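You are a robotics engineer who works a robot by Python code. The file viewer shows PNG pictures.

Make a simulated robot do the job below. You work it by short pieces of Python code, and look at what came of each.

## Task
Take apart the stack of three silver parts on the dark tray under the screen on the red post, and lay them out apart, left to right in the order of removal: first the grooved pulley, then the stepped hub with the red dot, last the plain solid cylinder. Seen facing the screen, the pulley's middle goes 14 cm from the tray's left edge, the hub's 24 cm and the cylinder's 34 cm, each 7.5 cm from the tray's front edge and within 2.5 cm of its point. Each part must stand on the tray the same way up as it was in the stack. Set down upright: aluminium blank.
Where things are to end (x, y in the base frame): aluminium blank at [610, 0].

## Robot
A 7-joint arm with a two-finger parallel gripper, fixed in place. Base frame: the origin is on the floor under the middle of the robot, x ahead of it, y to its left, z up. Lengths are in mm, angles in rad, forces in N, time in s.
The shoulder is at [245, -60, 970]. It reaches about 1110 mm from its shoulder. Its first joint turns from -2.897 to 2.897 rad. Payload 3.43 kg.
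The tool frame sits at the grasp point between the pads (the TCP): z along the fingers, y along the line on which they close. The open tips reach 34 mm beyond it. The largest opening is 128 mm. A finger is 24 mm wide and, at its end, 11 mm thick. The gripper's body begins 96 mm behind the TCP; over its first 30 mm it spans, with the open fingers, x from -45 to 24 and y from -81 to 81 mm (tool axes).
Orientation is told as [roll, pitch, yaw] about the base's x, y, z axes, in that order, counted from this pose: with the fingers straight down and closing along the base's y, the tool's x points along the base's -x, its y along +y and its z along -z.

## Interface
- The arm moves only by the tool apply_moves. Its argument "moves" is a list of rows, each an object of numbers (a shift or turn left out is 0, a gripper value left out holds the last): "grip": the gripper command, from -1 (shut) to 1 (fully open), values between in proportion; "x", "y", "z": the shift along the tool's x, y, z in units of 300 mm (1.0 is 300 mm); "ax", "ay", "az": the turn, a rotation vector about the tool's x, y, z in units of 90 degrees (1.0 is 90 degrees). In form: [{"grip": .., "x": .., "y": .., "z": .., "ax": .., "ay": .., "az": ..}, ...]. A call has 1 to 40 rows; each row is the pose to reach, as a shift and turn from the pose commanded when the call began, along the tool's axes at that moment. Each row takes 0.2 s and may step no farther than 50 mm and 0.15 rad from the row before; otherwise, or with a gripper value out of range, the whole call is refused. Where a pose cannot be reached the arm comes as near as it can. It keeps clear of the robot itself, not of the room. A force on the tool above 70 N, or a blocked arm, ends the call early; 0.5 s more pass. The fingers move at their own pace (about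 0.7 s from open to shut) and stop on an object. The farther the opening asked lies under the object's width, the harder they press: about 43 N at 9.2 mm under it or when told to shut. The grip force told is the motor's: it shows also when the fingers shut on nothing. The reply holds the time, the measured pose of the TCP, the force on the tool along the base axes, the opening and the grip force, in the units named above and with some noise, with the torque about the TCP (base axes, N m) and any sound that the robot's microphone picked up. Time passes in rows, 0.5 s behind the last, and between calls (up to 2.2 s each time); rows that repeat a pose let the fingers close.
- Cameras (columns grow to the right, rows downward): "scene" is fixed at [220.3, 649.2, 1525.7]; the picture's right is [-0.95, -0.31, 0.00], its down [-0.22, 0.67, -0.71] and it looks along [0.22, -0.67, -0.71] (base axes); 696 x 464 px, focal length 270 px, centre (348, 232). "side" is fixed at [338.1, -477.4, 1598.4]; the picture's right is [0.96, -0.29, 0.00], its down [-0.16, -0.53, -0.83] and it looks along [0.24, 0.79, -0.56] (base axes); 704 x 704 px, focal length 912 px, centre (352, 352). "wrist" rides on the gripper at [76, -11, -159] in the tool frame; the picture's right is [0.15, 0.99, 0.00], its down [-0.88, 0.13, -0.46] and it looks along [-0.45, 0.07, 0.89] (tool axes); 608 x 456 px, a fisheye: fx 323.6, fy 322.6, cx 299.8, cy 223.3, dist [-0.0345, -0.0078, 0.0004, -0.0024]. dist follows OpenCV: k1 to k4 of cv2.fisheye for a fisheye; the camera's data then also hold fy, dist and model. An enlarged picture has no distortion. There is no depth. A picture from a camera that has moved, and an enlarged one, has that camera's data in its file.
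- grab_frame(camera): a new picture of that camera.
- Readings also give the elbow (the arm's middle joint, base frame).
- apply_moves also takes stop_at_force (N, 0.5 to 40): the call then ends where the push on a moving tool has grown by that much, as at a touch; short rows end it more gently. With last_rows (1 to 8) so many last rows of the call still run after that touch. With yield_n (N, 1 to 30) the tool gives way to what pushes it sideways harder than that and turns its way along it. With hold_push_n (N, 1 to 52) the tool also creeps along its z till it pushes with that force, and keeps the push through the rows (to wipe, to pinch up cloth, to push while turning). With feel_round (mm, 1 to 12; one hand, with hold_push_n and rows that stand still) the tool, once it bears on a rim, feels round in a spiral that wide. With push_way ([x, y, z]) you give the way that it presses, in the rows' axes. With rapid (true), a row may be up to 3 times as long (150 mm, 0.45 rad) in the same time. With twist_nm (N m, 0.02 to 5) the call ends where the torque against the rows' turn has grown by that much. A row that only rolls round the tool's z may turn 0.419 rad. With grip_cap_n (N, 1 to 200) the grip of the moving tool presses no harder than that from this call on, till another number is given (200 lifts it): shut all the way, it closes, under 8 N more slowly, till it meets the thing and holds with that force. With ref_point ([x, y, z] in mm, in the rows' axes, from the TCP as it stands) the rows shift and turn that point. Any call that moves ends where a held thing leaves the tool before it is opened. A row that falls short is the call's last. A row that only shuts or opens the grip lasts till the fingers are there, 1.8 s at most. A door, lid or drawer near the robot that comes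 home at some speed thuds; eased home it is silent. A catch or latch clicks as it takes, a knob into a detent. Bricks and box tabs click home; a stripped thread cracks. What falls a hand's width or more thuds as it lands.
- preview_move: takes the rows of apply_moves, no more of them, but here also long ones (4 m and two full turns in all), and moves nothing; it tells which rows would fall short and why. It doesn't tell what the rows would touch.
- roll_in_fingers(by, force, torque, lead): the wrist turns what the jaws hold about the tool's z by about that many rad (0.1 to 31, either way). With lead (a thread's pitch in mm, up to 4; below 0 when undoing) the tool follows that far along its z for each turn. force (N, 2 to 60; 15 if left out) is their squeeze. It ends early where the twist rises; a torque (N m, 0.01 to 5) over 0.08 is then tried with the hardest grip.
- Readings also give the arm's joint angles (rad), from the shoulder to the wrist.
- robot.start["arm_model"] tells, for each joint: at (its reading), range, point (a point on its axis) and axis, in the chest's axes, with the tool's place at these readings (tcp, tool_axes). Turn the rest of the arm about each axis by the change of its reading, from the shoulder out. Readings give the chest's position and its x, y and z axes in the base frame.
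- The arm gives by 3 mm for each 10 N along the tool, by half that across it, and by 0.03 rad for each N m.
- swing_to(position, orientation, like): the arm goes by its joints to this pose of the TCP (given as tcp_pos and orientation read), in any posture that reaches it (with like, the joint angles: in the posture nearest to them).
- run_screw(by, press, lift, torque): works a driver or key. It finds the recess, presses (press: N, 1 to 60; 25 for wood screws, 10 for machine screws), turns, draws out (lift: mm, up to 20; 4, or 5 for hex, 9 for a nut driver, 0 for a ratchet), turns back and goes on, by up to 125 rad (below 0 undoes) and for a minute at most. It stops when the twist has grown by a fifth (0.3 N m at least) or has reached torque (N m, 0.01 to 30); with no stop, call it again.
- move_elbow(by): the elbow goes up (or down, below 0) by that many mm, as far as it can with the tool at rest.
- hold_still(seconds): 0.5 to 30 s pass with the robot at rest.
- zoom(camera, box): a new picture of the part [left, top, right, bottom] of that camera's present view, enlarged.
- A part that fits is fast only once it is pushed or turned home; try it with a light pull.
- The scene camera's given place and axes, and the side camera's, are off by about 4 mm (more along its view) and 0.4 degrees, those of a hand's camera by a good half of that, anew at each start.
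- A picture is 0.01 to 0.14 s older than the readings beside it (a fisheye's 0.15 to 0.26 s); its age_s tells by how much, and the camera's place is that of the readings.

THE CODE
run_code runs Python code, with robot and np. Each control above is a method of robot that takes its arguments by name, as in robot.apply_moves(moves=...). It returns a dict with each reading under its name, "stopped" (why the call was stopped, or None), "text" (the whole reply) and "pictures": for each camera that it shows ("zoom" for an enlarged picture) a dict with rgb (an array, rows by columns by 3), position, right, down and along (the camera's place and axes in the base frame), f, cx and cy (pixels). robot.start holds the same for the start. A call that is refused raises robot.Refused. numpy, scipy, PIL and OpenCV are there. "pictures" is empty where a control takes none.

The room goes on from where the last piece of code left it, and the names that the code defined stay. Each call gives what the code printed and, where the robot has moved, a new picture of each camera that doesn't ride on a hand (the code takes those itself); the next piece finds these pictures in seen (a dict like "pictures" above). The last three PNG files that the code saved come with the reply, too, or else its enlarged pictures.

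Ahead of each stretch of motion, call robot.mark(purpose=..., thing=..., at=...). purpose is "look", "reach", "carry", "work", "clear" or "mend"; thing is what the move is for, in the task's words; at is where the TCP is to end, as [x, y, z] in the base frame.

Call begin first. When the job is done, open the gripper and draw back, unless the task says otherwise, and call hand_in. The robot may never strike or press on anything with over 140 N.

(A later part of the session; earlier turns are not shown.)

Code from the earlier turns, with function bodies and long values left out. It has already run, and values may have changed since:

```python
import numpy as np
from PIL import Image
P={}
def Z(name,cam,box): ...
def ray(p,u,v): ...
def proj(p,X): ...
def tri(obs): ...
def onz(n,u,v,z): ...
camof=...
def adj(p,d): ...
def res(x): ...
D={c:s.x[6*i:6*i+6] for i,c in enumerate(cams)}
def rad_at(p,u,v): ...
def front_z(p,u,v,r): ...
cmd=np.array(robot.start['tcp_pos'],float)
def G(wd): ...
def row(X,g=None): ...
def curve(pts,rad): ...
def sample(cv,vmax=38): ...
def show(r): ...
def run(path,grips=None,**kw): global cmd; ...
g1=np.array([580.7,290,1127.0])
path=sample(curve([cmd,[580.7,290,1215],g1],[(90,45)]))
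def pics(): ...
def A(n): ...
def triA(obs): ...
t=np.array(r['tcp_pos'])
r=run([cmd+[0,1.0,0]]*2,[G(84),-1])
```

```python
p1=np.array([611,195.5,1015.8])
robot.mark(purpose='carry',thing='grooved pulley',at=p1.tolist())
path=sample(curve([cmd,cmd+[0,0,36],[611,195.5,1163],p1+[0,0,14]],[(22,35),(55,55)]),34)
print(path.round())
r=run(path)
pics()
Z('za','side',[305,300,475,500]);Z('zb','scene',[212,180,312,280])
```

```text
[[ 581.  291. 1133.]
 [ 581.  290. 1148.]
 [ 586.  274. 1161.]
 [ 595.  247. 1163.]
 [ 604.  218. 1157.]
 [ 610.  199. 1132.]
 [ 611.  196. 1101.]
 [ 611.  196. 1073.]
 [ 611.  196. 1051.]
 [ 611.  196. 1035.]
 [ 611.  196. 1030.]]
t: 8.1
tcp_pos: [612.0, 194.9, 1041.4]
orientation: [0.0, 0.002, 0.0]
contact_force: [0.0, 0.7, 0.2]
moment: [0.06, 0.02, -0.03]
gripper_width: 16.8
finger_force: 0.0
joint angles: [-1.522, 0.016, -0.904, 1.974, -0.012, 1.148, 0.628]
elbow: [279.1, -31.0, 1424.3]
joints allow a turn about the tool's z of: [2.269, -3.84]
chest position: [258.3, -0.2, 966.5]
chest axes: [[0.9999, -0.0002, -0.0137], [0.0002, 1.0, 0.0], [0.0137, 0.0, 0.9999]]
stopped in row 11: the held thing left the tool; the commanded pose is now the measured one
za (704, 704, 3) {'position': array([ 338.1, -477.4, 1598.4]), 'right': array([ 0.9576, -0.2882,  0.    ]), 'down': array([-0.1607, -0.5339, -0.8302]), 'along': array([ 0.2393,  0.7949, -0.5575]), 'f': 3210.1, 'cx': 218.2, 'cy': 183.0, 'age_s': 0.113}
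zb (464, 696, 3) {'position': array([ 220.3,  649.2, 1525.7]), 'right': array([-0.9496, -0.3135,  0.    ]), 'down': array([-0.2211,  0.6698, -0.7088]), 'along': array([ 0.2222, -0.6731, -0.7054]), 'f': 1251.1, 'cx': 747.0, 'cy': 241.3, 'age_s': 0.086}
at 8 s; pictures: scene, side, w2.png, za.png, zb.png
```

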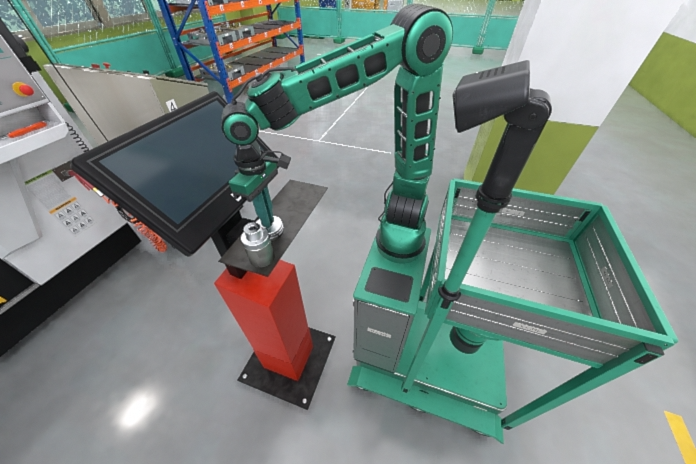

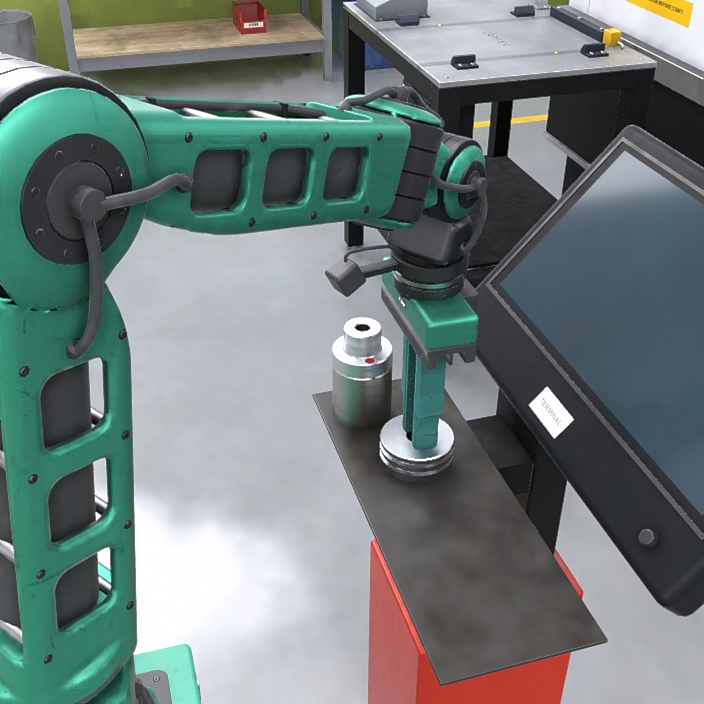

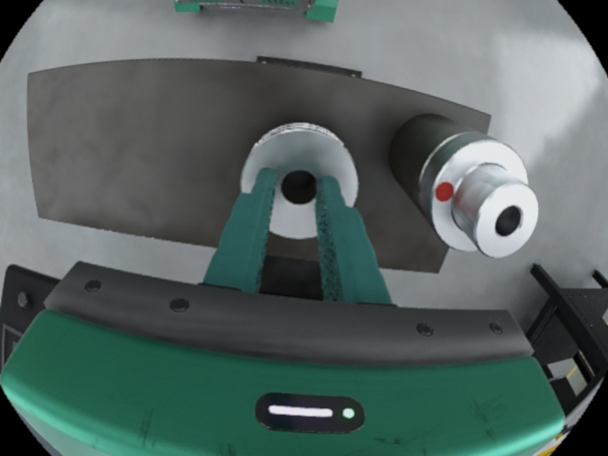

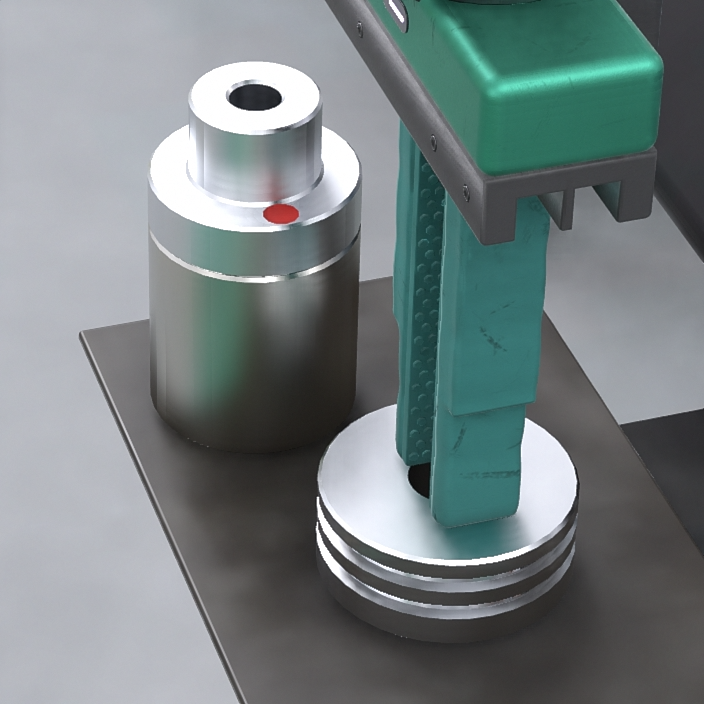

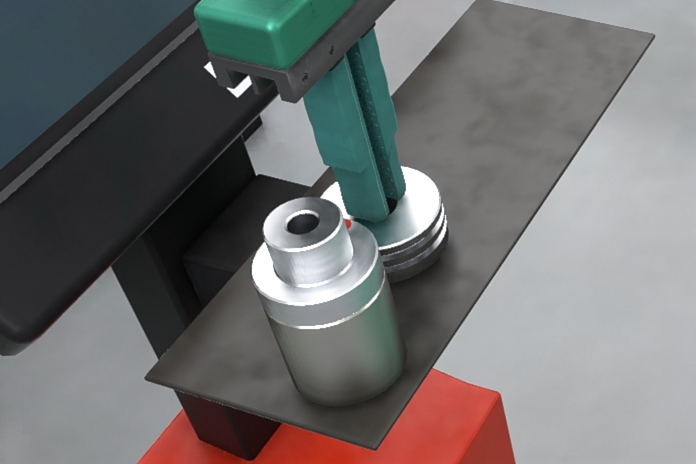

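```python
print({k:v for k,v in r.items() if k not in('pictures','text')})
print('hub top',triA([('za',255,95.5),('zb',303,222),('w2',509.5,220.5)]))
Z('zc','wrist',[225,105,375,255])
Z('zd','side',[365,395,470,500]);Z('ze','scene',[245,200,300,250])
camof.update(zd='side',ze='scene')
```

```text
{'stopped': 'stopped in row 11: the held thing left the tool; the commanded pose is now the measured one', 't': 8.1, 'tcp_pos': [612.0, 194.9, 1041.4], 'orientation': [0.0, 0.002, 0.0], 'contact_force': [0.0, 0.7, 0.2], 'moment': [0.06, 0.02, -0.03], 'gripper_width': 16.8, 'finger_force': 0.0, 'joint angles': [-1.522, 0.016, -0.904, 1.974, -0.012, 1.148, 0.628], 'elbow': [279.1, -31.0, 1424.3], "joints allow a turn about the tool's z of": [2.269, -3.84], 'chest position': [258.3, -0.2, 966.5], 'chest axes': [[0.9999, -0.0002, -0.0137], [0.0002, 1.0, 0.0], [0.0137, 0.0, 0.9999]], 'stopped in row 11': 'the held thing left the tool; the commanded pose is now the measured one'}
hub top (array([ 580.7,  289.4, 1088.3]), [0.4, 0.3, 0.5])
zc (608, 608, 3) {'position': array([ 536. ,  182.9, 1202.5]), 'right': array([-0.1447,  0.9894,  0.    ]), 'down': array([0.8816, 0.1289, 0.4539]), 'along': array([ 0.4491,  0.0657, -0.891 ]), 'f': 1218.3, 'cx': 303.0, 'cy': 482.9, 'age_s': 0.166}
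zd (704, 704, 3) {'position': array([ 338.1, -477.4, 1598.4]), 'right': array([ 0.9576, -0.2882,  0.    ]), 'down': array([-0.1607, -0.5339, -0.8302]), 'along': array([ 0.2393,  0.7949, -0.5575]), 'f': 6114.5, 'cx': -87.2, 'cy': -288.3, 'age_s': 0.113}
ze (464, 696, 3) {'position': array([ 220.3,  649.2, 1525.7]), 'right': array([-0.9496, -0.3135,  0.    ]), 'down': array([-0.2211,  0.6698, -0.7088]), 'along': array([ 0.2222, -0.6731, -0.7054]), 'f': 2502.3, 'cx': 1048.6, 'cy': 297.0, 'age_s': 0.086}
at 8 s; pictures: zc.png, zd.png, ze.png
```

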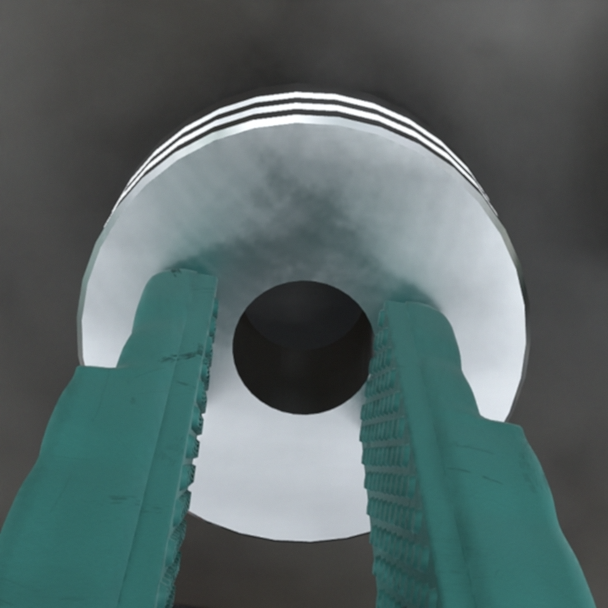

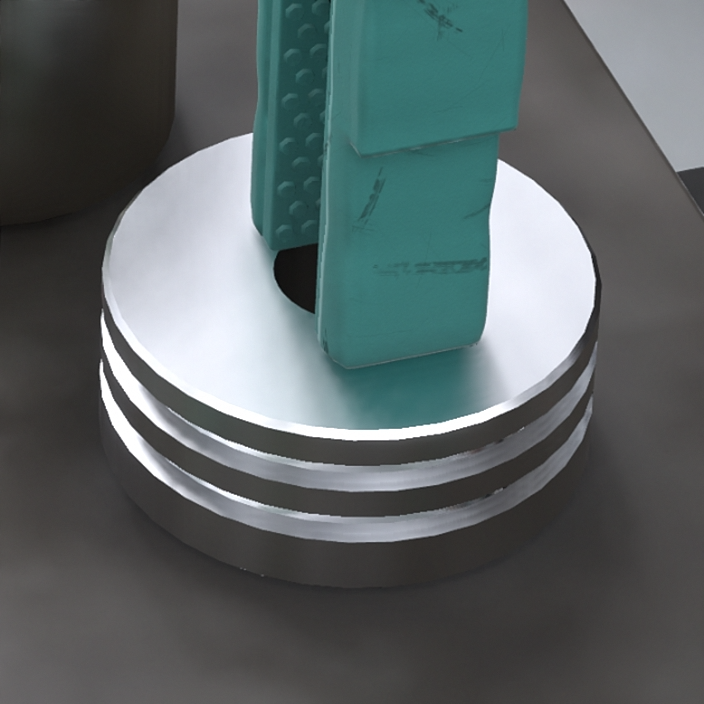

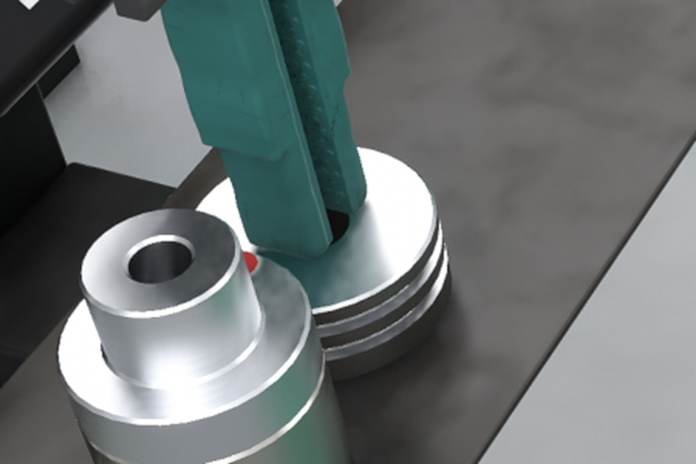

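```python
print('pulley top',triA([('zd',351,284),('zc',303,347)]))
o,d=ray(A('zc'),303,347);print(o+d*(1007.8-o[2])/d[2])
```

```text
pulley top (array([ 611.1,  195.5, 1007.3]), [0.9, 0.9])
[ 611.85141229  195.39157342 1007.8       ]
at 8 s; pictures: none, as the robot has not moved
```

```python
g2=np.array([580.7,290.3,1098.3])
robot.mark(purpose='reach',thing='stepped hub with the red dot',at=g2.tolist())
path=sample(curve([cmd,[cmd[0],cmd[1],1152],[g2[0],g2[1],1152],g2],[(42,48),(40,24)]),36)
n=len(path);gr=[G(v) for v in np.interp(np.arange(n),[0,1,5],[16.8,16.8,62])]
print(path.round())
r=run(path,gr)
pics()
Z('za','side',[305,270,445,420]);Z('zc','wrist',[210,100,390,280])
```

```text
[[ 612.  195. 1048.]
 [ 612.  195. 1066.]
 [ 612.  195. 1092.]
 [ 611.  197. 1124.]
 [ 604.  218. 1149.]
 [ 593.  251. 1152.]
 [ 584.  281. 1146.]
 [ 581.  290. 1123.]
 [ 581.  290. 1105.]
 [ 581.  290. 1098.]]
t: 10.6
tcp_pos: [581.1, 291.4, 1096.3]
orientation: [-0.001, 0.008, -0.004]
contact_force: [-0.5, 1.0, 0.1]
moment: [0.0, -0.04, 0.01]
gripper_width: 62.2
finger_force: 0.1
joint angles: [-1.482, 0.094, -0.74, 1.763, -0.216, 1.299, 0.955]
elbow: [279.9, 12.2, 1422.3]
joints allow a turn about the tool's z of: [2.094, -4.538]
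chest position: [258.3, -0.1, 966.5]
chest axes: [[0.9999, -0.0001, -0.0137], [0.0001, 1.0, 0.0], [0.0137, 0.0, 0.9999]]
za (704, 704, 3) {'position': array([ 338.1, -477.4, 1598.4]), 'right': array([ 0.9576, -0.2882,  0.    ]), 'down': array([-0.1607, -0.5339, -0.8302]), 'along': array([ 0.2393,  0.7949, -0.5575]), 'f': 4280.2, 'cx': 244.1, 'cy': 384.9, 'age_s': 0.11}
zc (608, 608, 3) {'position': array([ 505.4,  280.3, 1257.9]), 'right': array([-0.1413,  0.99  , -0.0029]), 'down': array([0.883 , 0.1273, 0.4519]), 'along': array([ 0.4477,  0.0613, -0.892 ]), 'f': 1001.4, 'cx': 303.1, 'cy': 421.0, 'age_s': 0.197}
at 11 s; pictures: scene, side, w2.png, za.png, zc.png
```

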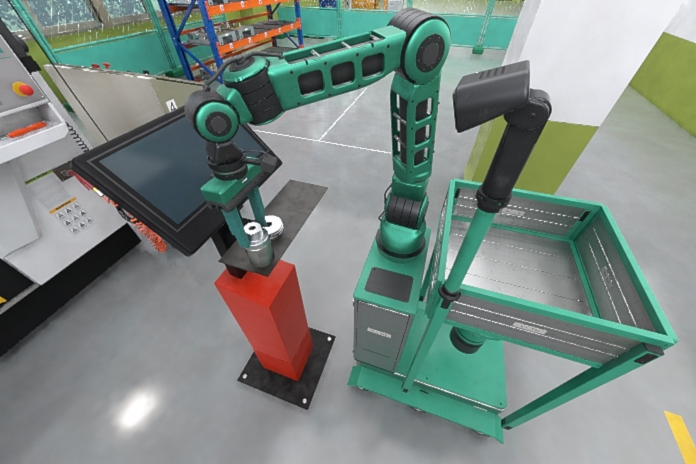

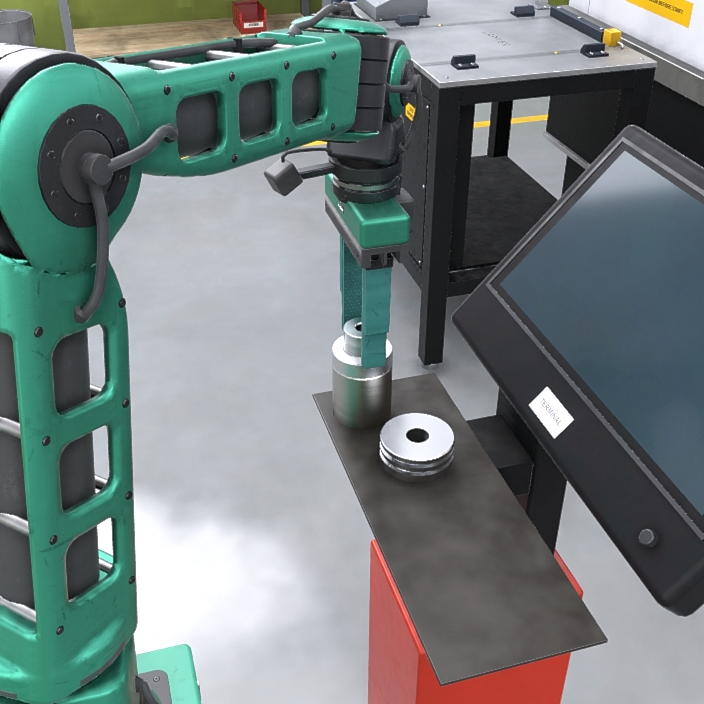

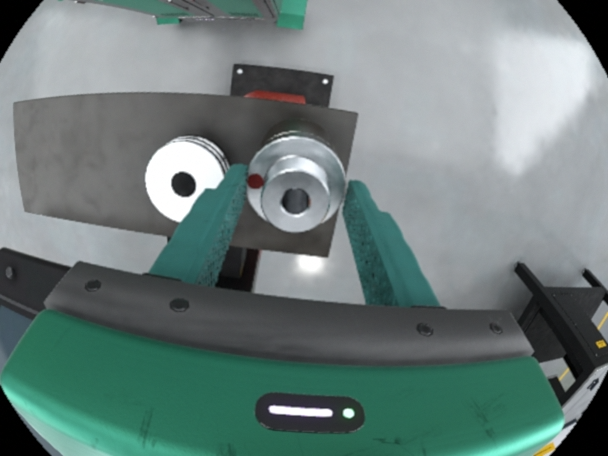

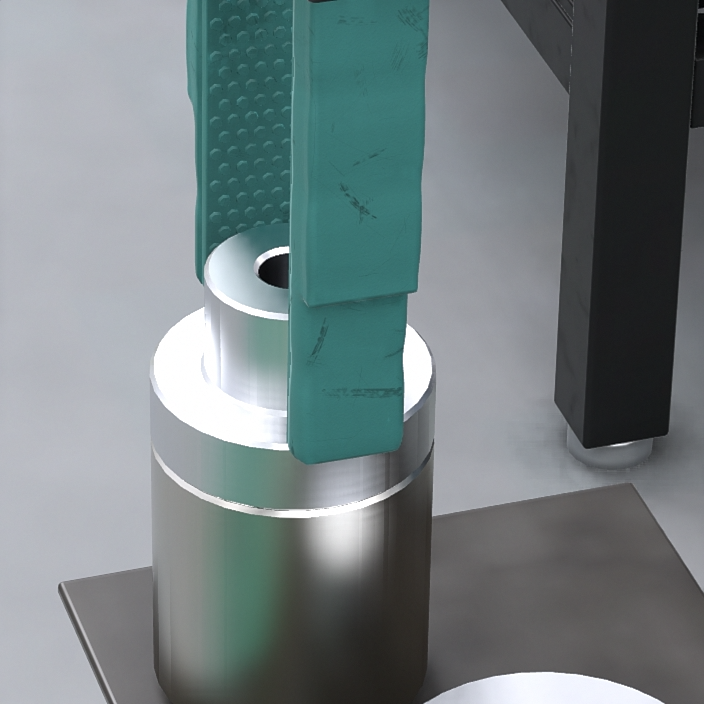

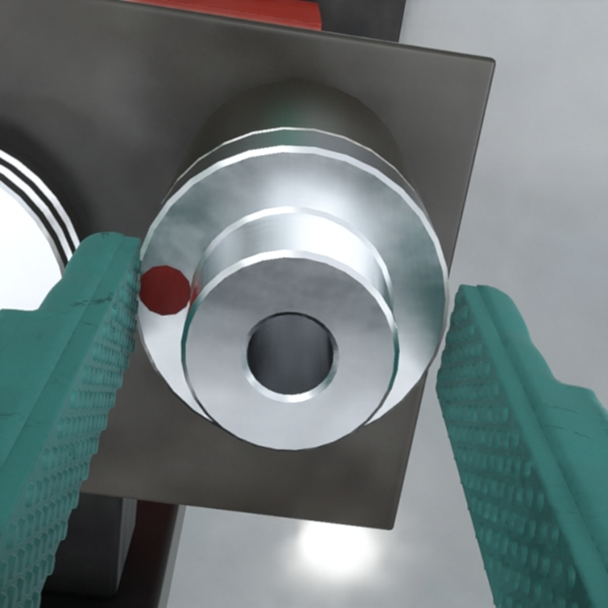

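```python
r=run([cmd+[0,-1.5,2.0]]*3,[G(62),G(44),-1])
grasp2=np.array(r['tcp_pos'])
Z('zc0','wrist',[210,100,390,280])
if 30<r['gripper_width']<39:
    p2=np.array([610.6,96,977.2+grasp2[2]-1044.3])
    robot.mark(purpose='carry',thing='stepped hub with the red dot',at=p2.tolist())
    r=run([cmd+[0,0,d] for d in(3,9,14)],[-1]*3)
    Z('zc','wrist',[210,100,390,280]);Z('za','side',[305,270,445,420])
```

```text
t: 12.2
tcp_pos: [580.5, 288.6, 1098.9]
orientation: [0.002, 0.0, -0.007]
contact_force: [-0.5, 0.1, -1.0]
mean force: [0.17, 0.35, 0.25]
moment: [-0.03, -0.01, 0.02]
gripper_width: 39.6
finger_force: 43.3
joint angles: [-1.496, 0.082, -0.747, 1.77, -0.185, 1.295, 0.934]
elbow: [275.5, 4.0, 1420.7]
joints allow a turn about the tool's z of: [2.094, -4.538]
chest position: [258.4, -0.1, 966.4]
chest axes: [[0.9999, -0.0001, -0.0138], [0.0001, 1.0, 0.0], [0.0138, 0.0, 0.9999]]
zc0 (608, 608, 3) {'position': array([ 502.8,  275.6, 1258.6]), 'right': array([-0.1414,  0.9899,  0.0038]), 'down': array([0.8823, 0.1243, 0.454 ]), 'along': array([ 0.4489,  0.0675, -0.891 ]), 'f': 1001.4, 'cx': 303.1, 'cy': 421.0, 'age_s': 0.168}
at 12 s; pictures: scene, side, zc0.png
```

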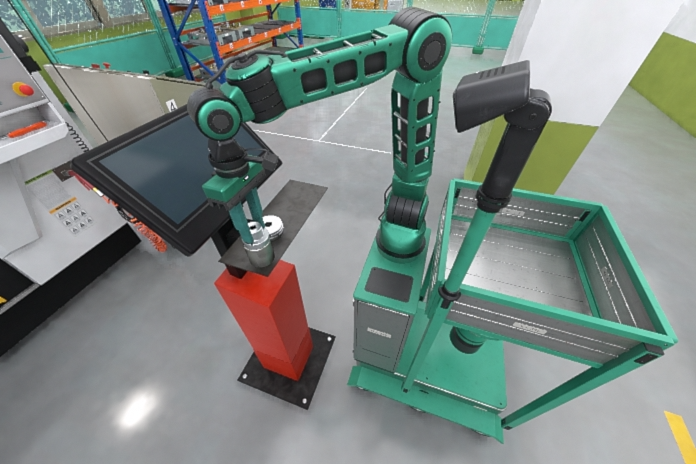

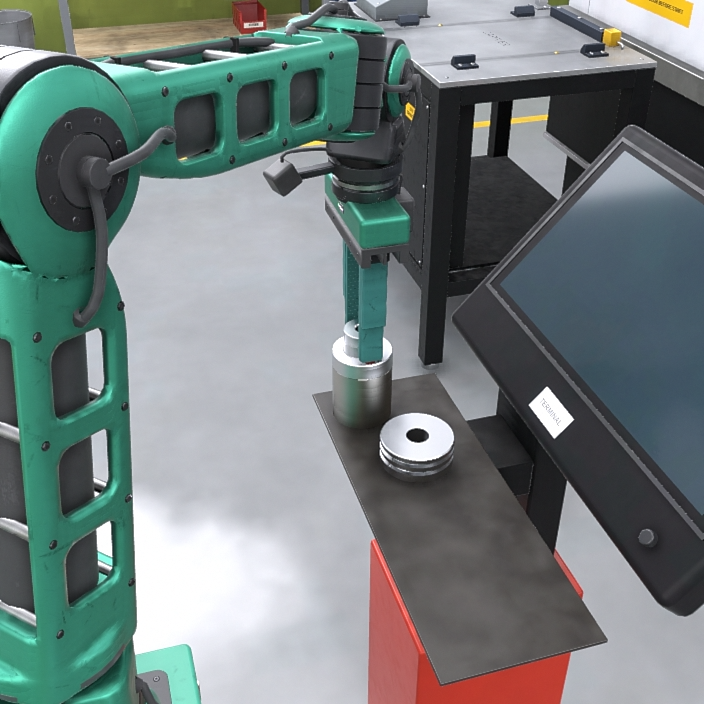

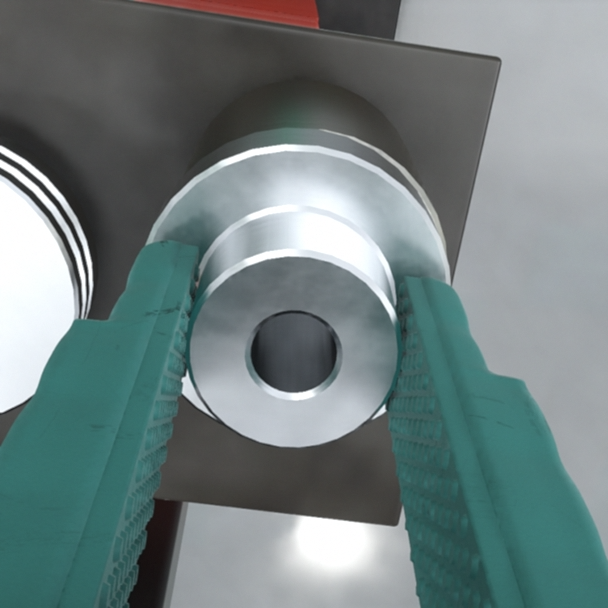

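```python
p2=np.array([610.6,96,977.2+grasp2[2]-1044.3])
robot.mark(purpose='carry',thing='stepped hub with the red dot',at=p2.tolist())
r=run([cmd+[0,0,d] for d in(3,9,14)],[-1]*3)
Z('zc','wrist',[210,100,390,280]);Z('za','side',[305,270,445,420])
```

```text
t: 13.3
tcp_pos: [580.8, 289.6, 1113.7]
orientation: [0.004, 0.0, -0.007]
contact_force: [-0.9, -0.1, -2.1]
moment: [-0.03, -0.01, 0.01]
gripper_width: 39.6
finger_force: 43.2
joint angles: [-1.491, 0.075, -0.738, 1.74, -0.19, 1.33, 0.944]
elbow: [275.9, 4.0, 1420.9]
joints allow a turn about the tool's z of: [2.094, -4.538]
chest position: [258.4, -0.1, 966.4]
chest axes: [[0.9999, -0.0001, -0.0137], [0.0001, 1.0, 0.0], [0.0137, 0.0, 0.9999]]
zc (608, 608, 3) {'position': array([ 503.4,  277.9, 1272.7]), 'right': array([-0.1403,  0.9901,  0.0048]), 'down': array([0.8812, 0.1227, 0.4566]), 'along': array([ 0.4513,  0.0683, -0.8897]), 'f': 1001.4, 'cx': 303.1, 'cy': 421.0, 'age_s': 0.188}
za (704, 704, 3) {'position': array([ 338.1, -477.4, 1598.4]), 'right': array([ 0.9576, -0.2882,  0.    ]), 'down': array([-0.1607, -0.5339, -0.8302]), 'along': array([ 0.2393,  0.7949, -0.5575]), 'f': 4280.2, 'cx': 244.1, 'cy': 384.9, 'age_s': 0.102}
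at 13 s; pictures: scene, side, zc.png, za.png
```

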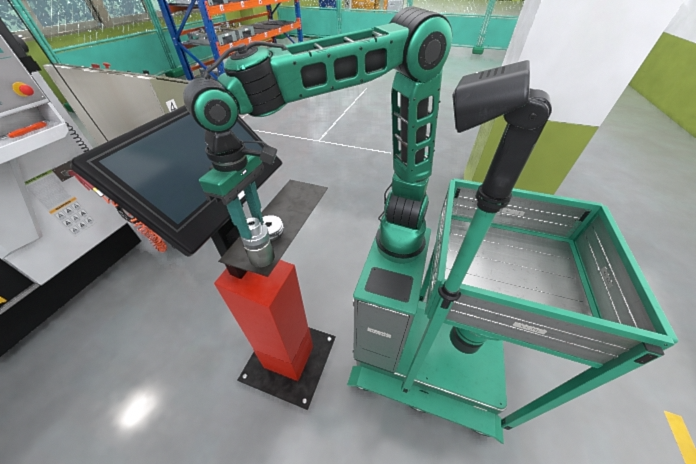

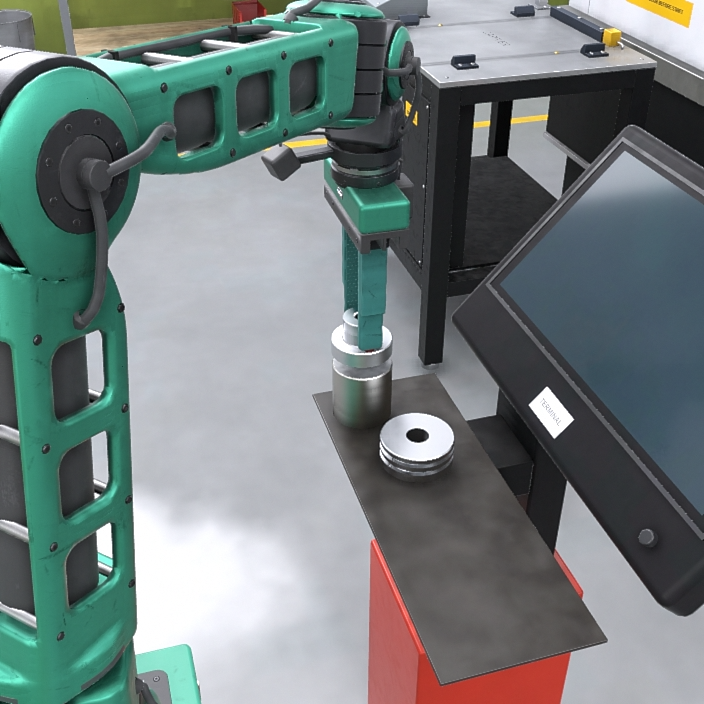

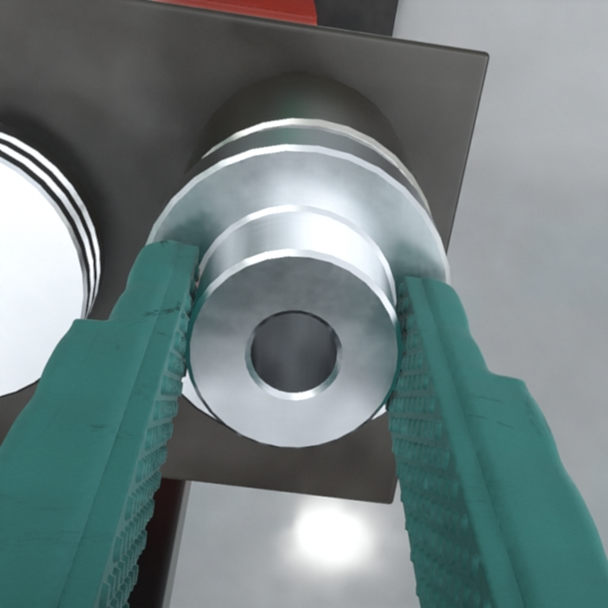

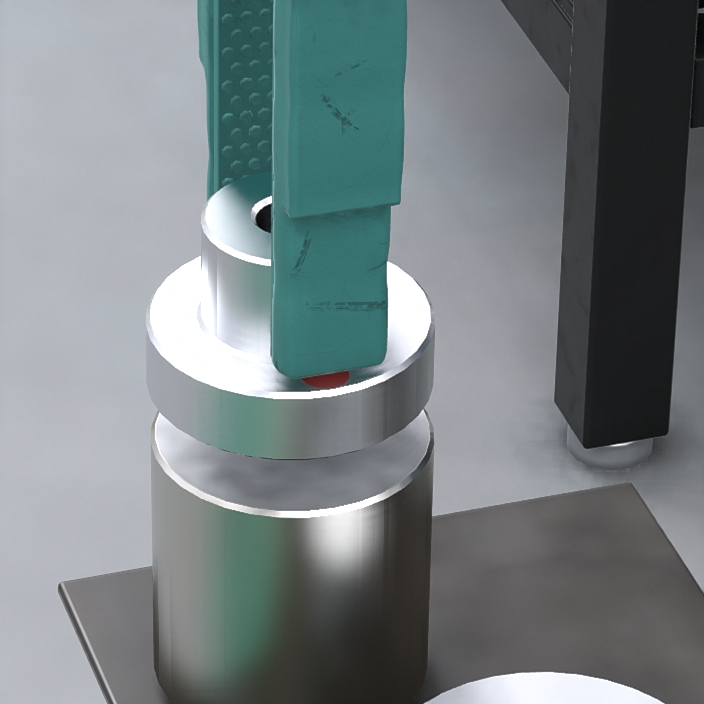

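```python
path=sample(curve([cmd,cmd+[2,-14,7],[p2[0],p2[1],1112],p2+[0,0,5]],[(10,20),(60,55)]),30)
print(path.round())
r=run(path,[-1]*len(path))
Z('zc','wrist',[210,100,390,280])
if not r['stopped'] and r['gripper_width']>37:
    r=run([cmd-[0,0,1.2*i] for i in range(1,9)],[-1]*8,stop_at_force=3)
Z('za','side',[345,370,505,560])
```

```text
[[ 581.  285. 1116.]
 [ 583.  274. 1120.]
 [ 586.  256. 1120.]
 [ 589.  234. 1119.]
 [ 593.  208. 1118.]
 [ 597.  180. 1116.]
 [ 602.  152. 1115.]
 [ 606.  125. 1108.]
 [ 609.  105. 1092.]
 [ 610.   97. 1071.]
 [ 611.   96. 1053.]
 [ 611.   96. 1041.]
 [ 611.   96. 1037.]]
t: 16.2
tcp_pos: [609.4, 95.1, 1036.1]
orientation: [0.001, 0.0, -0.007]
contact_force: [-0.7, -0.1, -2.6]
moment: [0.02, 0.0, -0.03]
gripper_width: 39.6
finger_force: 42.4
joint angles: [-1.426, -0.162, -0.843, 2.103, 0.293, 1.119, 0.328]
elbow: [267.1, -112.0, 1422.7]
joints allow a turn about the tool's z of: [2.793, -3.316]
chest position: [258.4, -0.1, 966.4]
chest axes: [[0.9999, -0.0001, -0.0137], [0.0001, 1.0, 0.0], [0.0137, 0.0, 0.9999]]
zc (608, 608, 3) {'position': array([ 532.1,   82.6, 1196.3]), 'right': array([-0.142 ,  0.9899,  0.0014]), 'down': array([0.8815, 0.1259, 0.455 ]), 'along': array([ 0.4502,  0.0658, -0.8904]), 'f': 1001.4, 'cx': 303.1, 'cy': 421.0, 'age_s': 0.181}
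t: 18.0
tcp_pos: [609.5, 95.2, 1032.3]
orientation: [0.001, 0.0, -0.007]
contact_force: [-0.4, 0.4, -2.0]
moment: [0.0, -0.01, 0.01]
gripper_width: 39.6
finger_force: 43.2
joint angles: [-1.424, -0.154, -0.852, 2.107, 0.278, 1.11, 0.333]
elbow: [267.1, -104.1, 1424.5]
joints allow a turn about the tool's z of: [2.793, -3.316]
chest position: [258.4, -0.2, 966.4]
chest axes: [[0.9999, -0.0001, -0.0137], [0.0001, 1.0, 0.0], [0.0137, 0.0, 0.9999]]
stopped in row 6: the force on the tool changed by as much as was asked; the commanded pose now lies on the row's line, as far along as the tool got
za (704, 704, 3) {'position': array([ 338.1, -477.4, 1598.4]), 'right': array([ 0.9576, -0.2882,  0.    ]), 'down': array([-0.1607, -0.5339, -0.8302]), 'along': array([ 0.2393,  0.7949, -0.5575]), 'f': 3379.1, 'cx': 81.5, 'cy': -66.7, 'age_s': 0.094}
at 18 s; pictures: scene, side, zc.png, za.png
```

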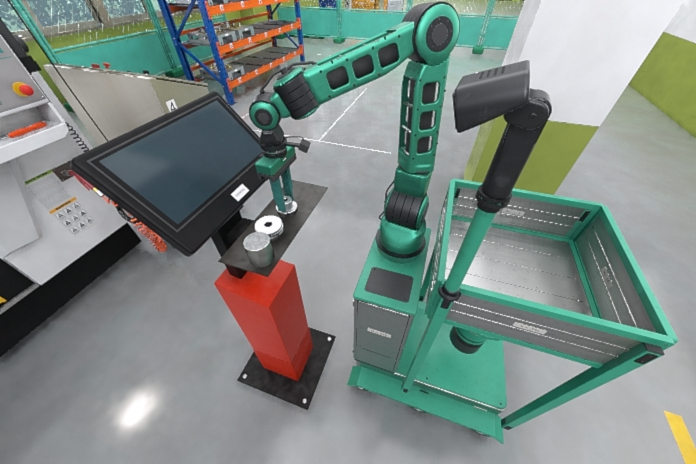

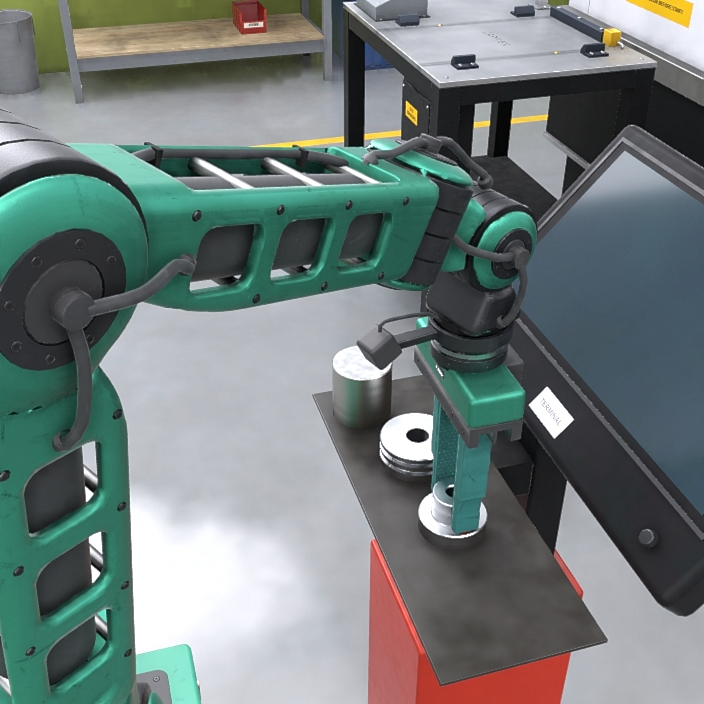

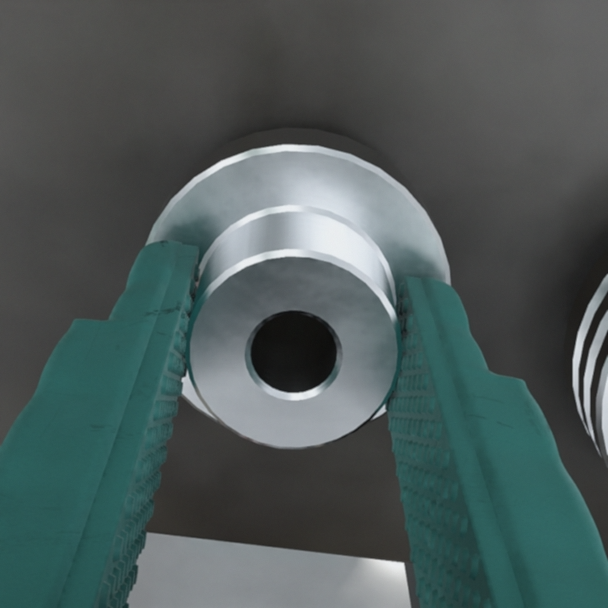

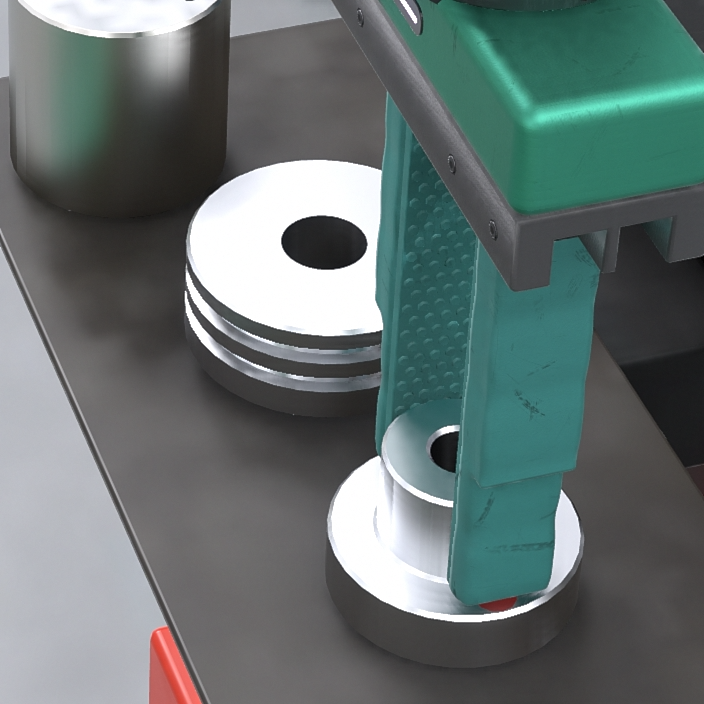

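```python
cmd=np.array([610.6,96,1032.3])
robot.mark(purpose='clear',thing='stepped hub with the red dot',at=cmd.tolist())
r=run([cmd],[G(60)])
if r['gripper_width']>55:
    g3=np.array([580.7,290.0,1027.0])
    robot.mark(purpose='reach',thing='plain solid cylinder (aluminium blank)',at=g3.tolist())
    path=sample(curve([cmd,[cmd[0],cmd[1],1108],[g3[0],g3[1],1122],g3],[(42,55),(50,34)]),34)
    n=len(path);gr=[G(v) for v in np.interp(np.arange(n),[0,1,5],[60,60,85])]
    print(path.round())
    r=run(path,gr)
pics()
Z('za','side',[305,320,475,500]);Z('zc','wrist',[190,100,410,300])
```

```text
t: 18.5
tcp_pos: [610.0, 95.6, 1032.1]
orientation: [0.001, 0.0, -0.007]
contact_force: [0.4, 0.4, 1.0]
mean force: [0.15, -0.1, -0.39]
moment: [0.0, 0.03, 0.01]
gripper_width: 60.3
finger_force: 0.1
joint angles: [-1.424, -0.152, -0.853, 2.107, 0.272, 1.11, 0.335]
elbow: [267.1, -104.1, 1424.5]
joints allow a turn about the tool's z of: [2.793, -3.316]
chest position: [258.4, -0.1, 966.5]
chest axes: [[0.9999, -0.0001, -0.0137], [0.0001, 1.0, 0.0], [0.0137, 0.0, 0.9999]]
[[ 611.   96. 1037.]
 [ 611.   96. 1049.]
 [ 611.   96. 1067.]
 [ 610.  102. 1090.]
 [ 606.  124. 1107.]
 [ 602.  154. 1112.]
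 [ 597.  186. 1114.]
 [ 592.  219. 1117.]
 [ 587.  251. 1119.]
 [ 582.  280. 1111.]
 [ 581.  290. 1086.]
 [ 581.  290. 1062.]
 [ 581.  290. 1043.]
 [ 581.  290. 1031.]
 [ 581.  290. 1027.]]
t: 21.9
tcp_pos: [581.9, 289.4, 1026.6]
orientation: [0.0, 0.003, 0.001]
contact_force: [0.6, 0.6, 0.3]
moment: [0.01, -0.02, 0.01]
gripper_width: 84.7
finger_force: 0.0
joint angles: [-1.511, 0.147, -0.799, 1.899, -0.229, 1.122, 0.923]
elbow: [278.1, 34.1, 1418.4]
joints allow a turn about the tool's z of: [2.094, -4.014]
chest position: [258.3, -0.1, 966.5]
chest axes: [[0.9999, 0.0, -0.0137], [0.0, 1.0, 0.0], [0.0137, 0.0, 0.9999]]
za (704, 704, 3) {'position': array([ 338.1, -477.4, 1598.4]), 'right': array([ 0.9576, -0.2882,  0.    ]), 'down': array([-0.1607, -0.5339, -0.8302]), 'along': array([ 0.2393,  0.7949, -0.5575]), 'f': 3566.8, 'cx': 203.4, 'cy': 125.2, 'age_s': 0.113}
zc (608, 608, 3) {'position': array([ 505.7,  277.3, 1187. ]), 'right': array([-0.1468,  0.9891,  0.001 ]), 'down': array([0.8822, 0.1305, 0.4524]), 'along': array([ 0.4473,  0.0672, -0.8918]), 'f': 805.7, 'cx': 303.2, 'cy': 372.4, 'age_s': 0.166}
at 22 s; pictures: scene, side, w2.png, za.png, zc.png
```

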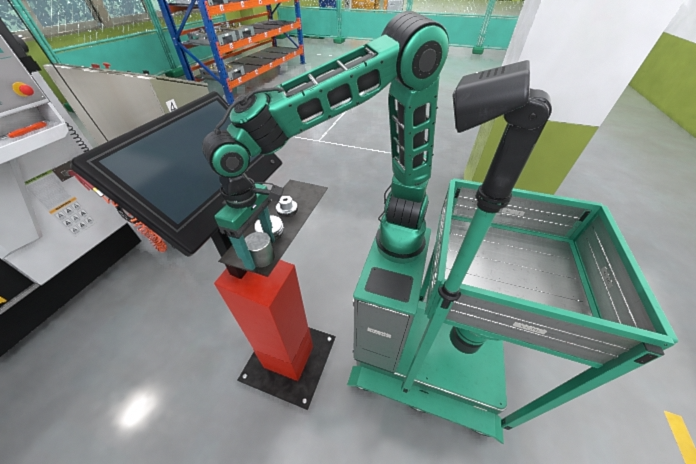

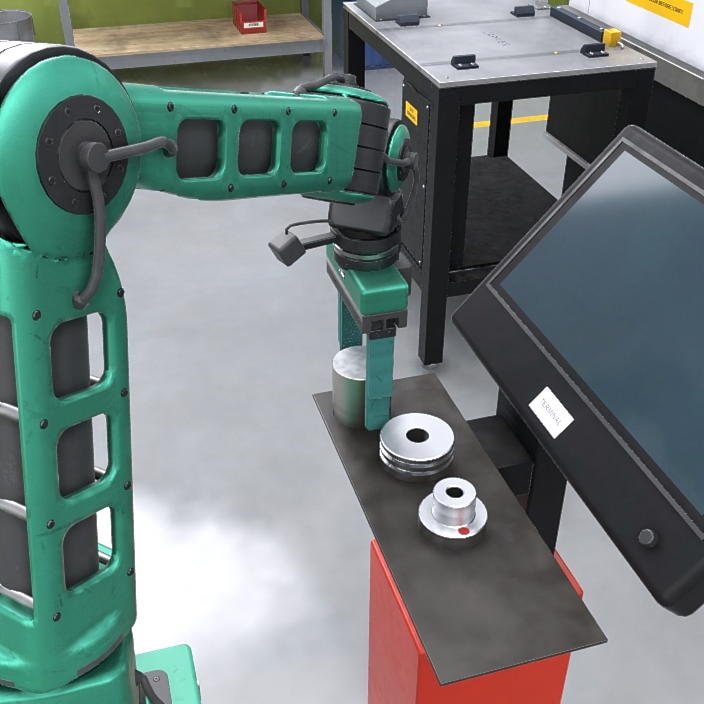

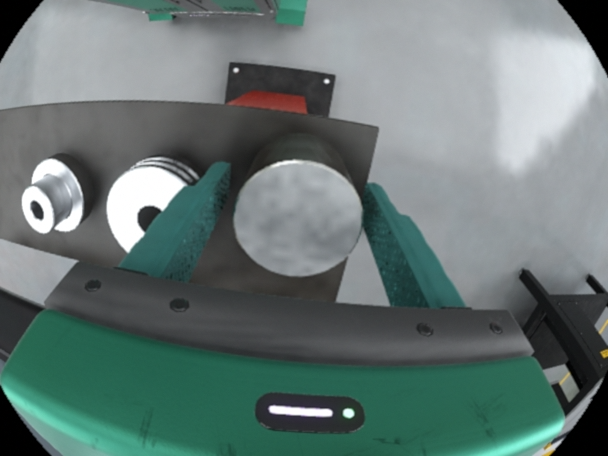

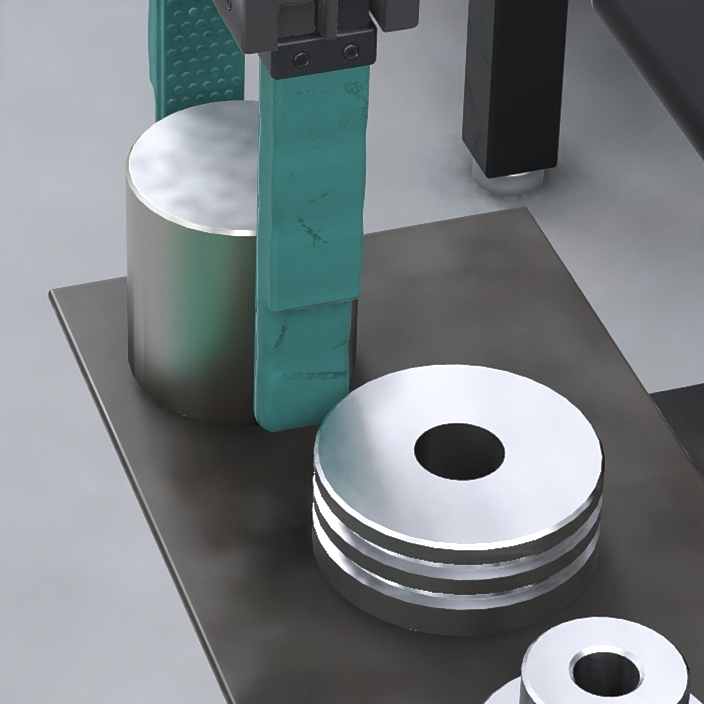

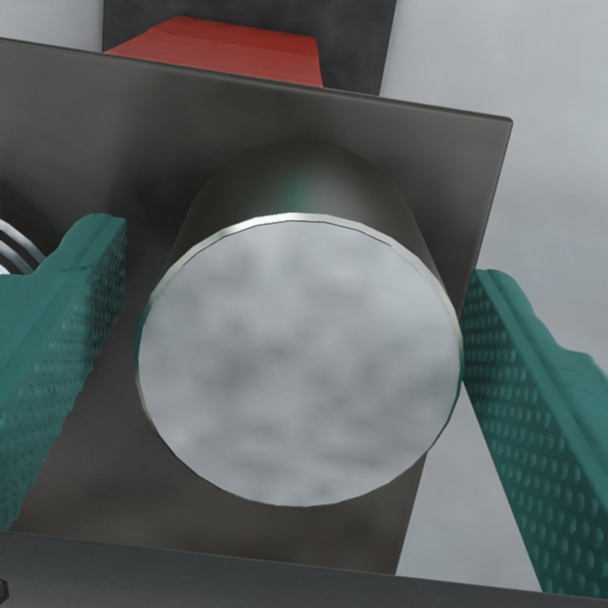

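```python
r=run([cmd],[-1])
grasp3=np.array(r['tcp_pos'])
Z('zc0','wrist',[190,100,410,300])
if 60<r['gripper_width']<69 and r['finger_force']>38:
    p3=np.array([610.6,-1.5,grasp3[2]])
    robot.mark(purpose='carry',thing='plain solid cylinder (aluminium blank)',at=p3.tolist())
    path=sample(curve([cmd,[cmd[0],cmd[1],1094],[p3[0],p3[1],1100],p3+[0,0,5]],[(34,42),(42,36)]),32)
    print(path.round())
    r=run(path,[-1]*len(path))
    Z('zc','wrist',[190,100,410,300])
    if not r['stopped'] and r['gripper_width']>60:
        r=run([cmd-[0,0,1.2*i] for i in range(1,10)],[-1]*9,stop_at_force=6)
Z('za','side',[390,450,600,680])
```

```text
t: 23.1
tcp_pos: [581.6, 289.2, 1027.1]
orientation: [0.0, 0.001, 0.003]
contact_force: [-1.3, -1.3, 0.5]
mean force: [-0.21, 0.02, 0.73]
moment: [0.14, 0.03, 0.0]
gripper_width: 64.7
finger_force: 43.2
joint angles: [-1.515, 0.143, -0.799, 1.901, -0.222, 1.122, 0.92]
elbow: [280.7, 30.5, 1413.4]
joints allow a turn about the tool's z of: [2.094, -4.014]
chest position: [258.4, -0.1, 966.5]
chest axes: [[0.9999, 0.0, -0.0137], [0.0, 1.0, 0.0], [0.0137, 0.0, 0.9999]]
zc0 (608, 608, 3) {'position': array([ 505.2,  277. , 1187.3]), 'right': array([-0.1473,  0.9891,  0.0011]), 'down': array([0.8814, 0.1307, 0.4539]), 'along': array([ 0.4488,  0.0678, -0.8911]), 'f': 805.7, 'cx': 303.2, 'cy': 372.4, 'age_s': 0.169}
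[[ 581.  290. 1030.]
 [ 581.  290. 1039.]
 [ 581.  290. 1054.]
 [ 581.  288. 1072.]
 [ 582.  274. 1089.]
 [ 585.  249. 1095.]
 [ 588.  221. 1095.]
 [ 591.  191. 1096.]
 [ 594.  160. 1097.]
 [ 597.  129. 1097.]
 [ 600.   98. 1098.]
 [ 603.   68. 1099.]
 [ 606.   40. 1099.]
 [ 609.   15. 1094.]
 [ 610.    0. 1078.]
 [ 611.   -2. 1059.]
 [ 611.   -2. 1044.]
 [ 611.   -2. 1035.]
 [ 611.   -2. 1032.]]
t: 27.2
tcp_pos: [609.4, -2.2, 1033.1]
orientation: [0.0, -0.001, 0.0]
contact_force: [0.7, 0.1, -6.3]
moment: [0.02, -0.01, 0.01]
gripper_width: 64.7
finger_force: 43.0
joint angles: [-1.265, -0.267, -0.824, 2.166, 0.461, 1.105, 0.04]
elbow: [243.3, -159.4, 1415.8]
joints allow a turn about the tool's z of: [2.967, -2.967]
chest position: [258.5, -0.1, 966.4]
chest axes: [[0.9999, 0.0, -0.0139], [0.0, 1.0, 0.0], [0.0139, 0.0, 0.9999]]
zc (608, 608, 3) {'position': array([ 531.9,  -14.3, 1192.6]), 'right': array([-1.458e-01,  9.893e-01,  1.000e-04]), 'down': array([0.8804, 0.1296, 0.4563]), 'along': array([ 0.4513,  0.0666, -0.8899]), 'f': 805.7, 'cx': 303.2, 'cy': 372.4, 'age_s': 0.182}
t: 29.2
tcp_pos: [609.7, -2.9, 1026.7]
orientation: [0.0, -0.001, 0.0]
contact_force: [0.0, 0.3, -6.2]
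moment: [-0.01, -0.01, 0.0]
gripper_width: 64.7
finger_force: 43.1
joint angles: [-1.293, -0.269, -0.85, 2.175, 0.459, 1.089, 0.045]
elbow: [250.5, -161.3, 1416.1]
joints allow a turn about the tool's z of: [2.967, -2.967]
chest position: [258.5, -0.1, 966.4]
chest axes: [[0.9999, 0.0, -0.0138], [0.0, 1.0, 0.0], [0.0138, 0.0, 0.9999]]
stopped in row 7: the force on the tool changed by as much as was asked; the commanded pose now lies on the row's line, as far along as the tool got
za (704, 704, 3) {'position': array([ 338.1, -477.4, 1598.4]), 'right': array([ 0.9576, -0.2882,  0.    ]), 'down': array([-0.1607, -0.5339, -0.8302]), 'along': array([ 0.2393,  0.7949, -0.5575]), 'f': 2791.4, 'cx': -85.7, 'cy': -300.0, 'age_s': 0.092}
at 29 s; pictures: scene, side, zc0.png, zc.png, za.png
```

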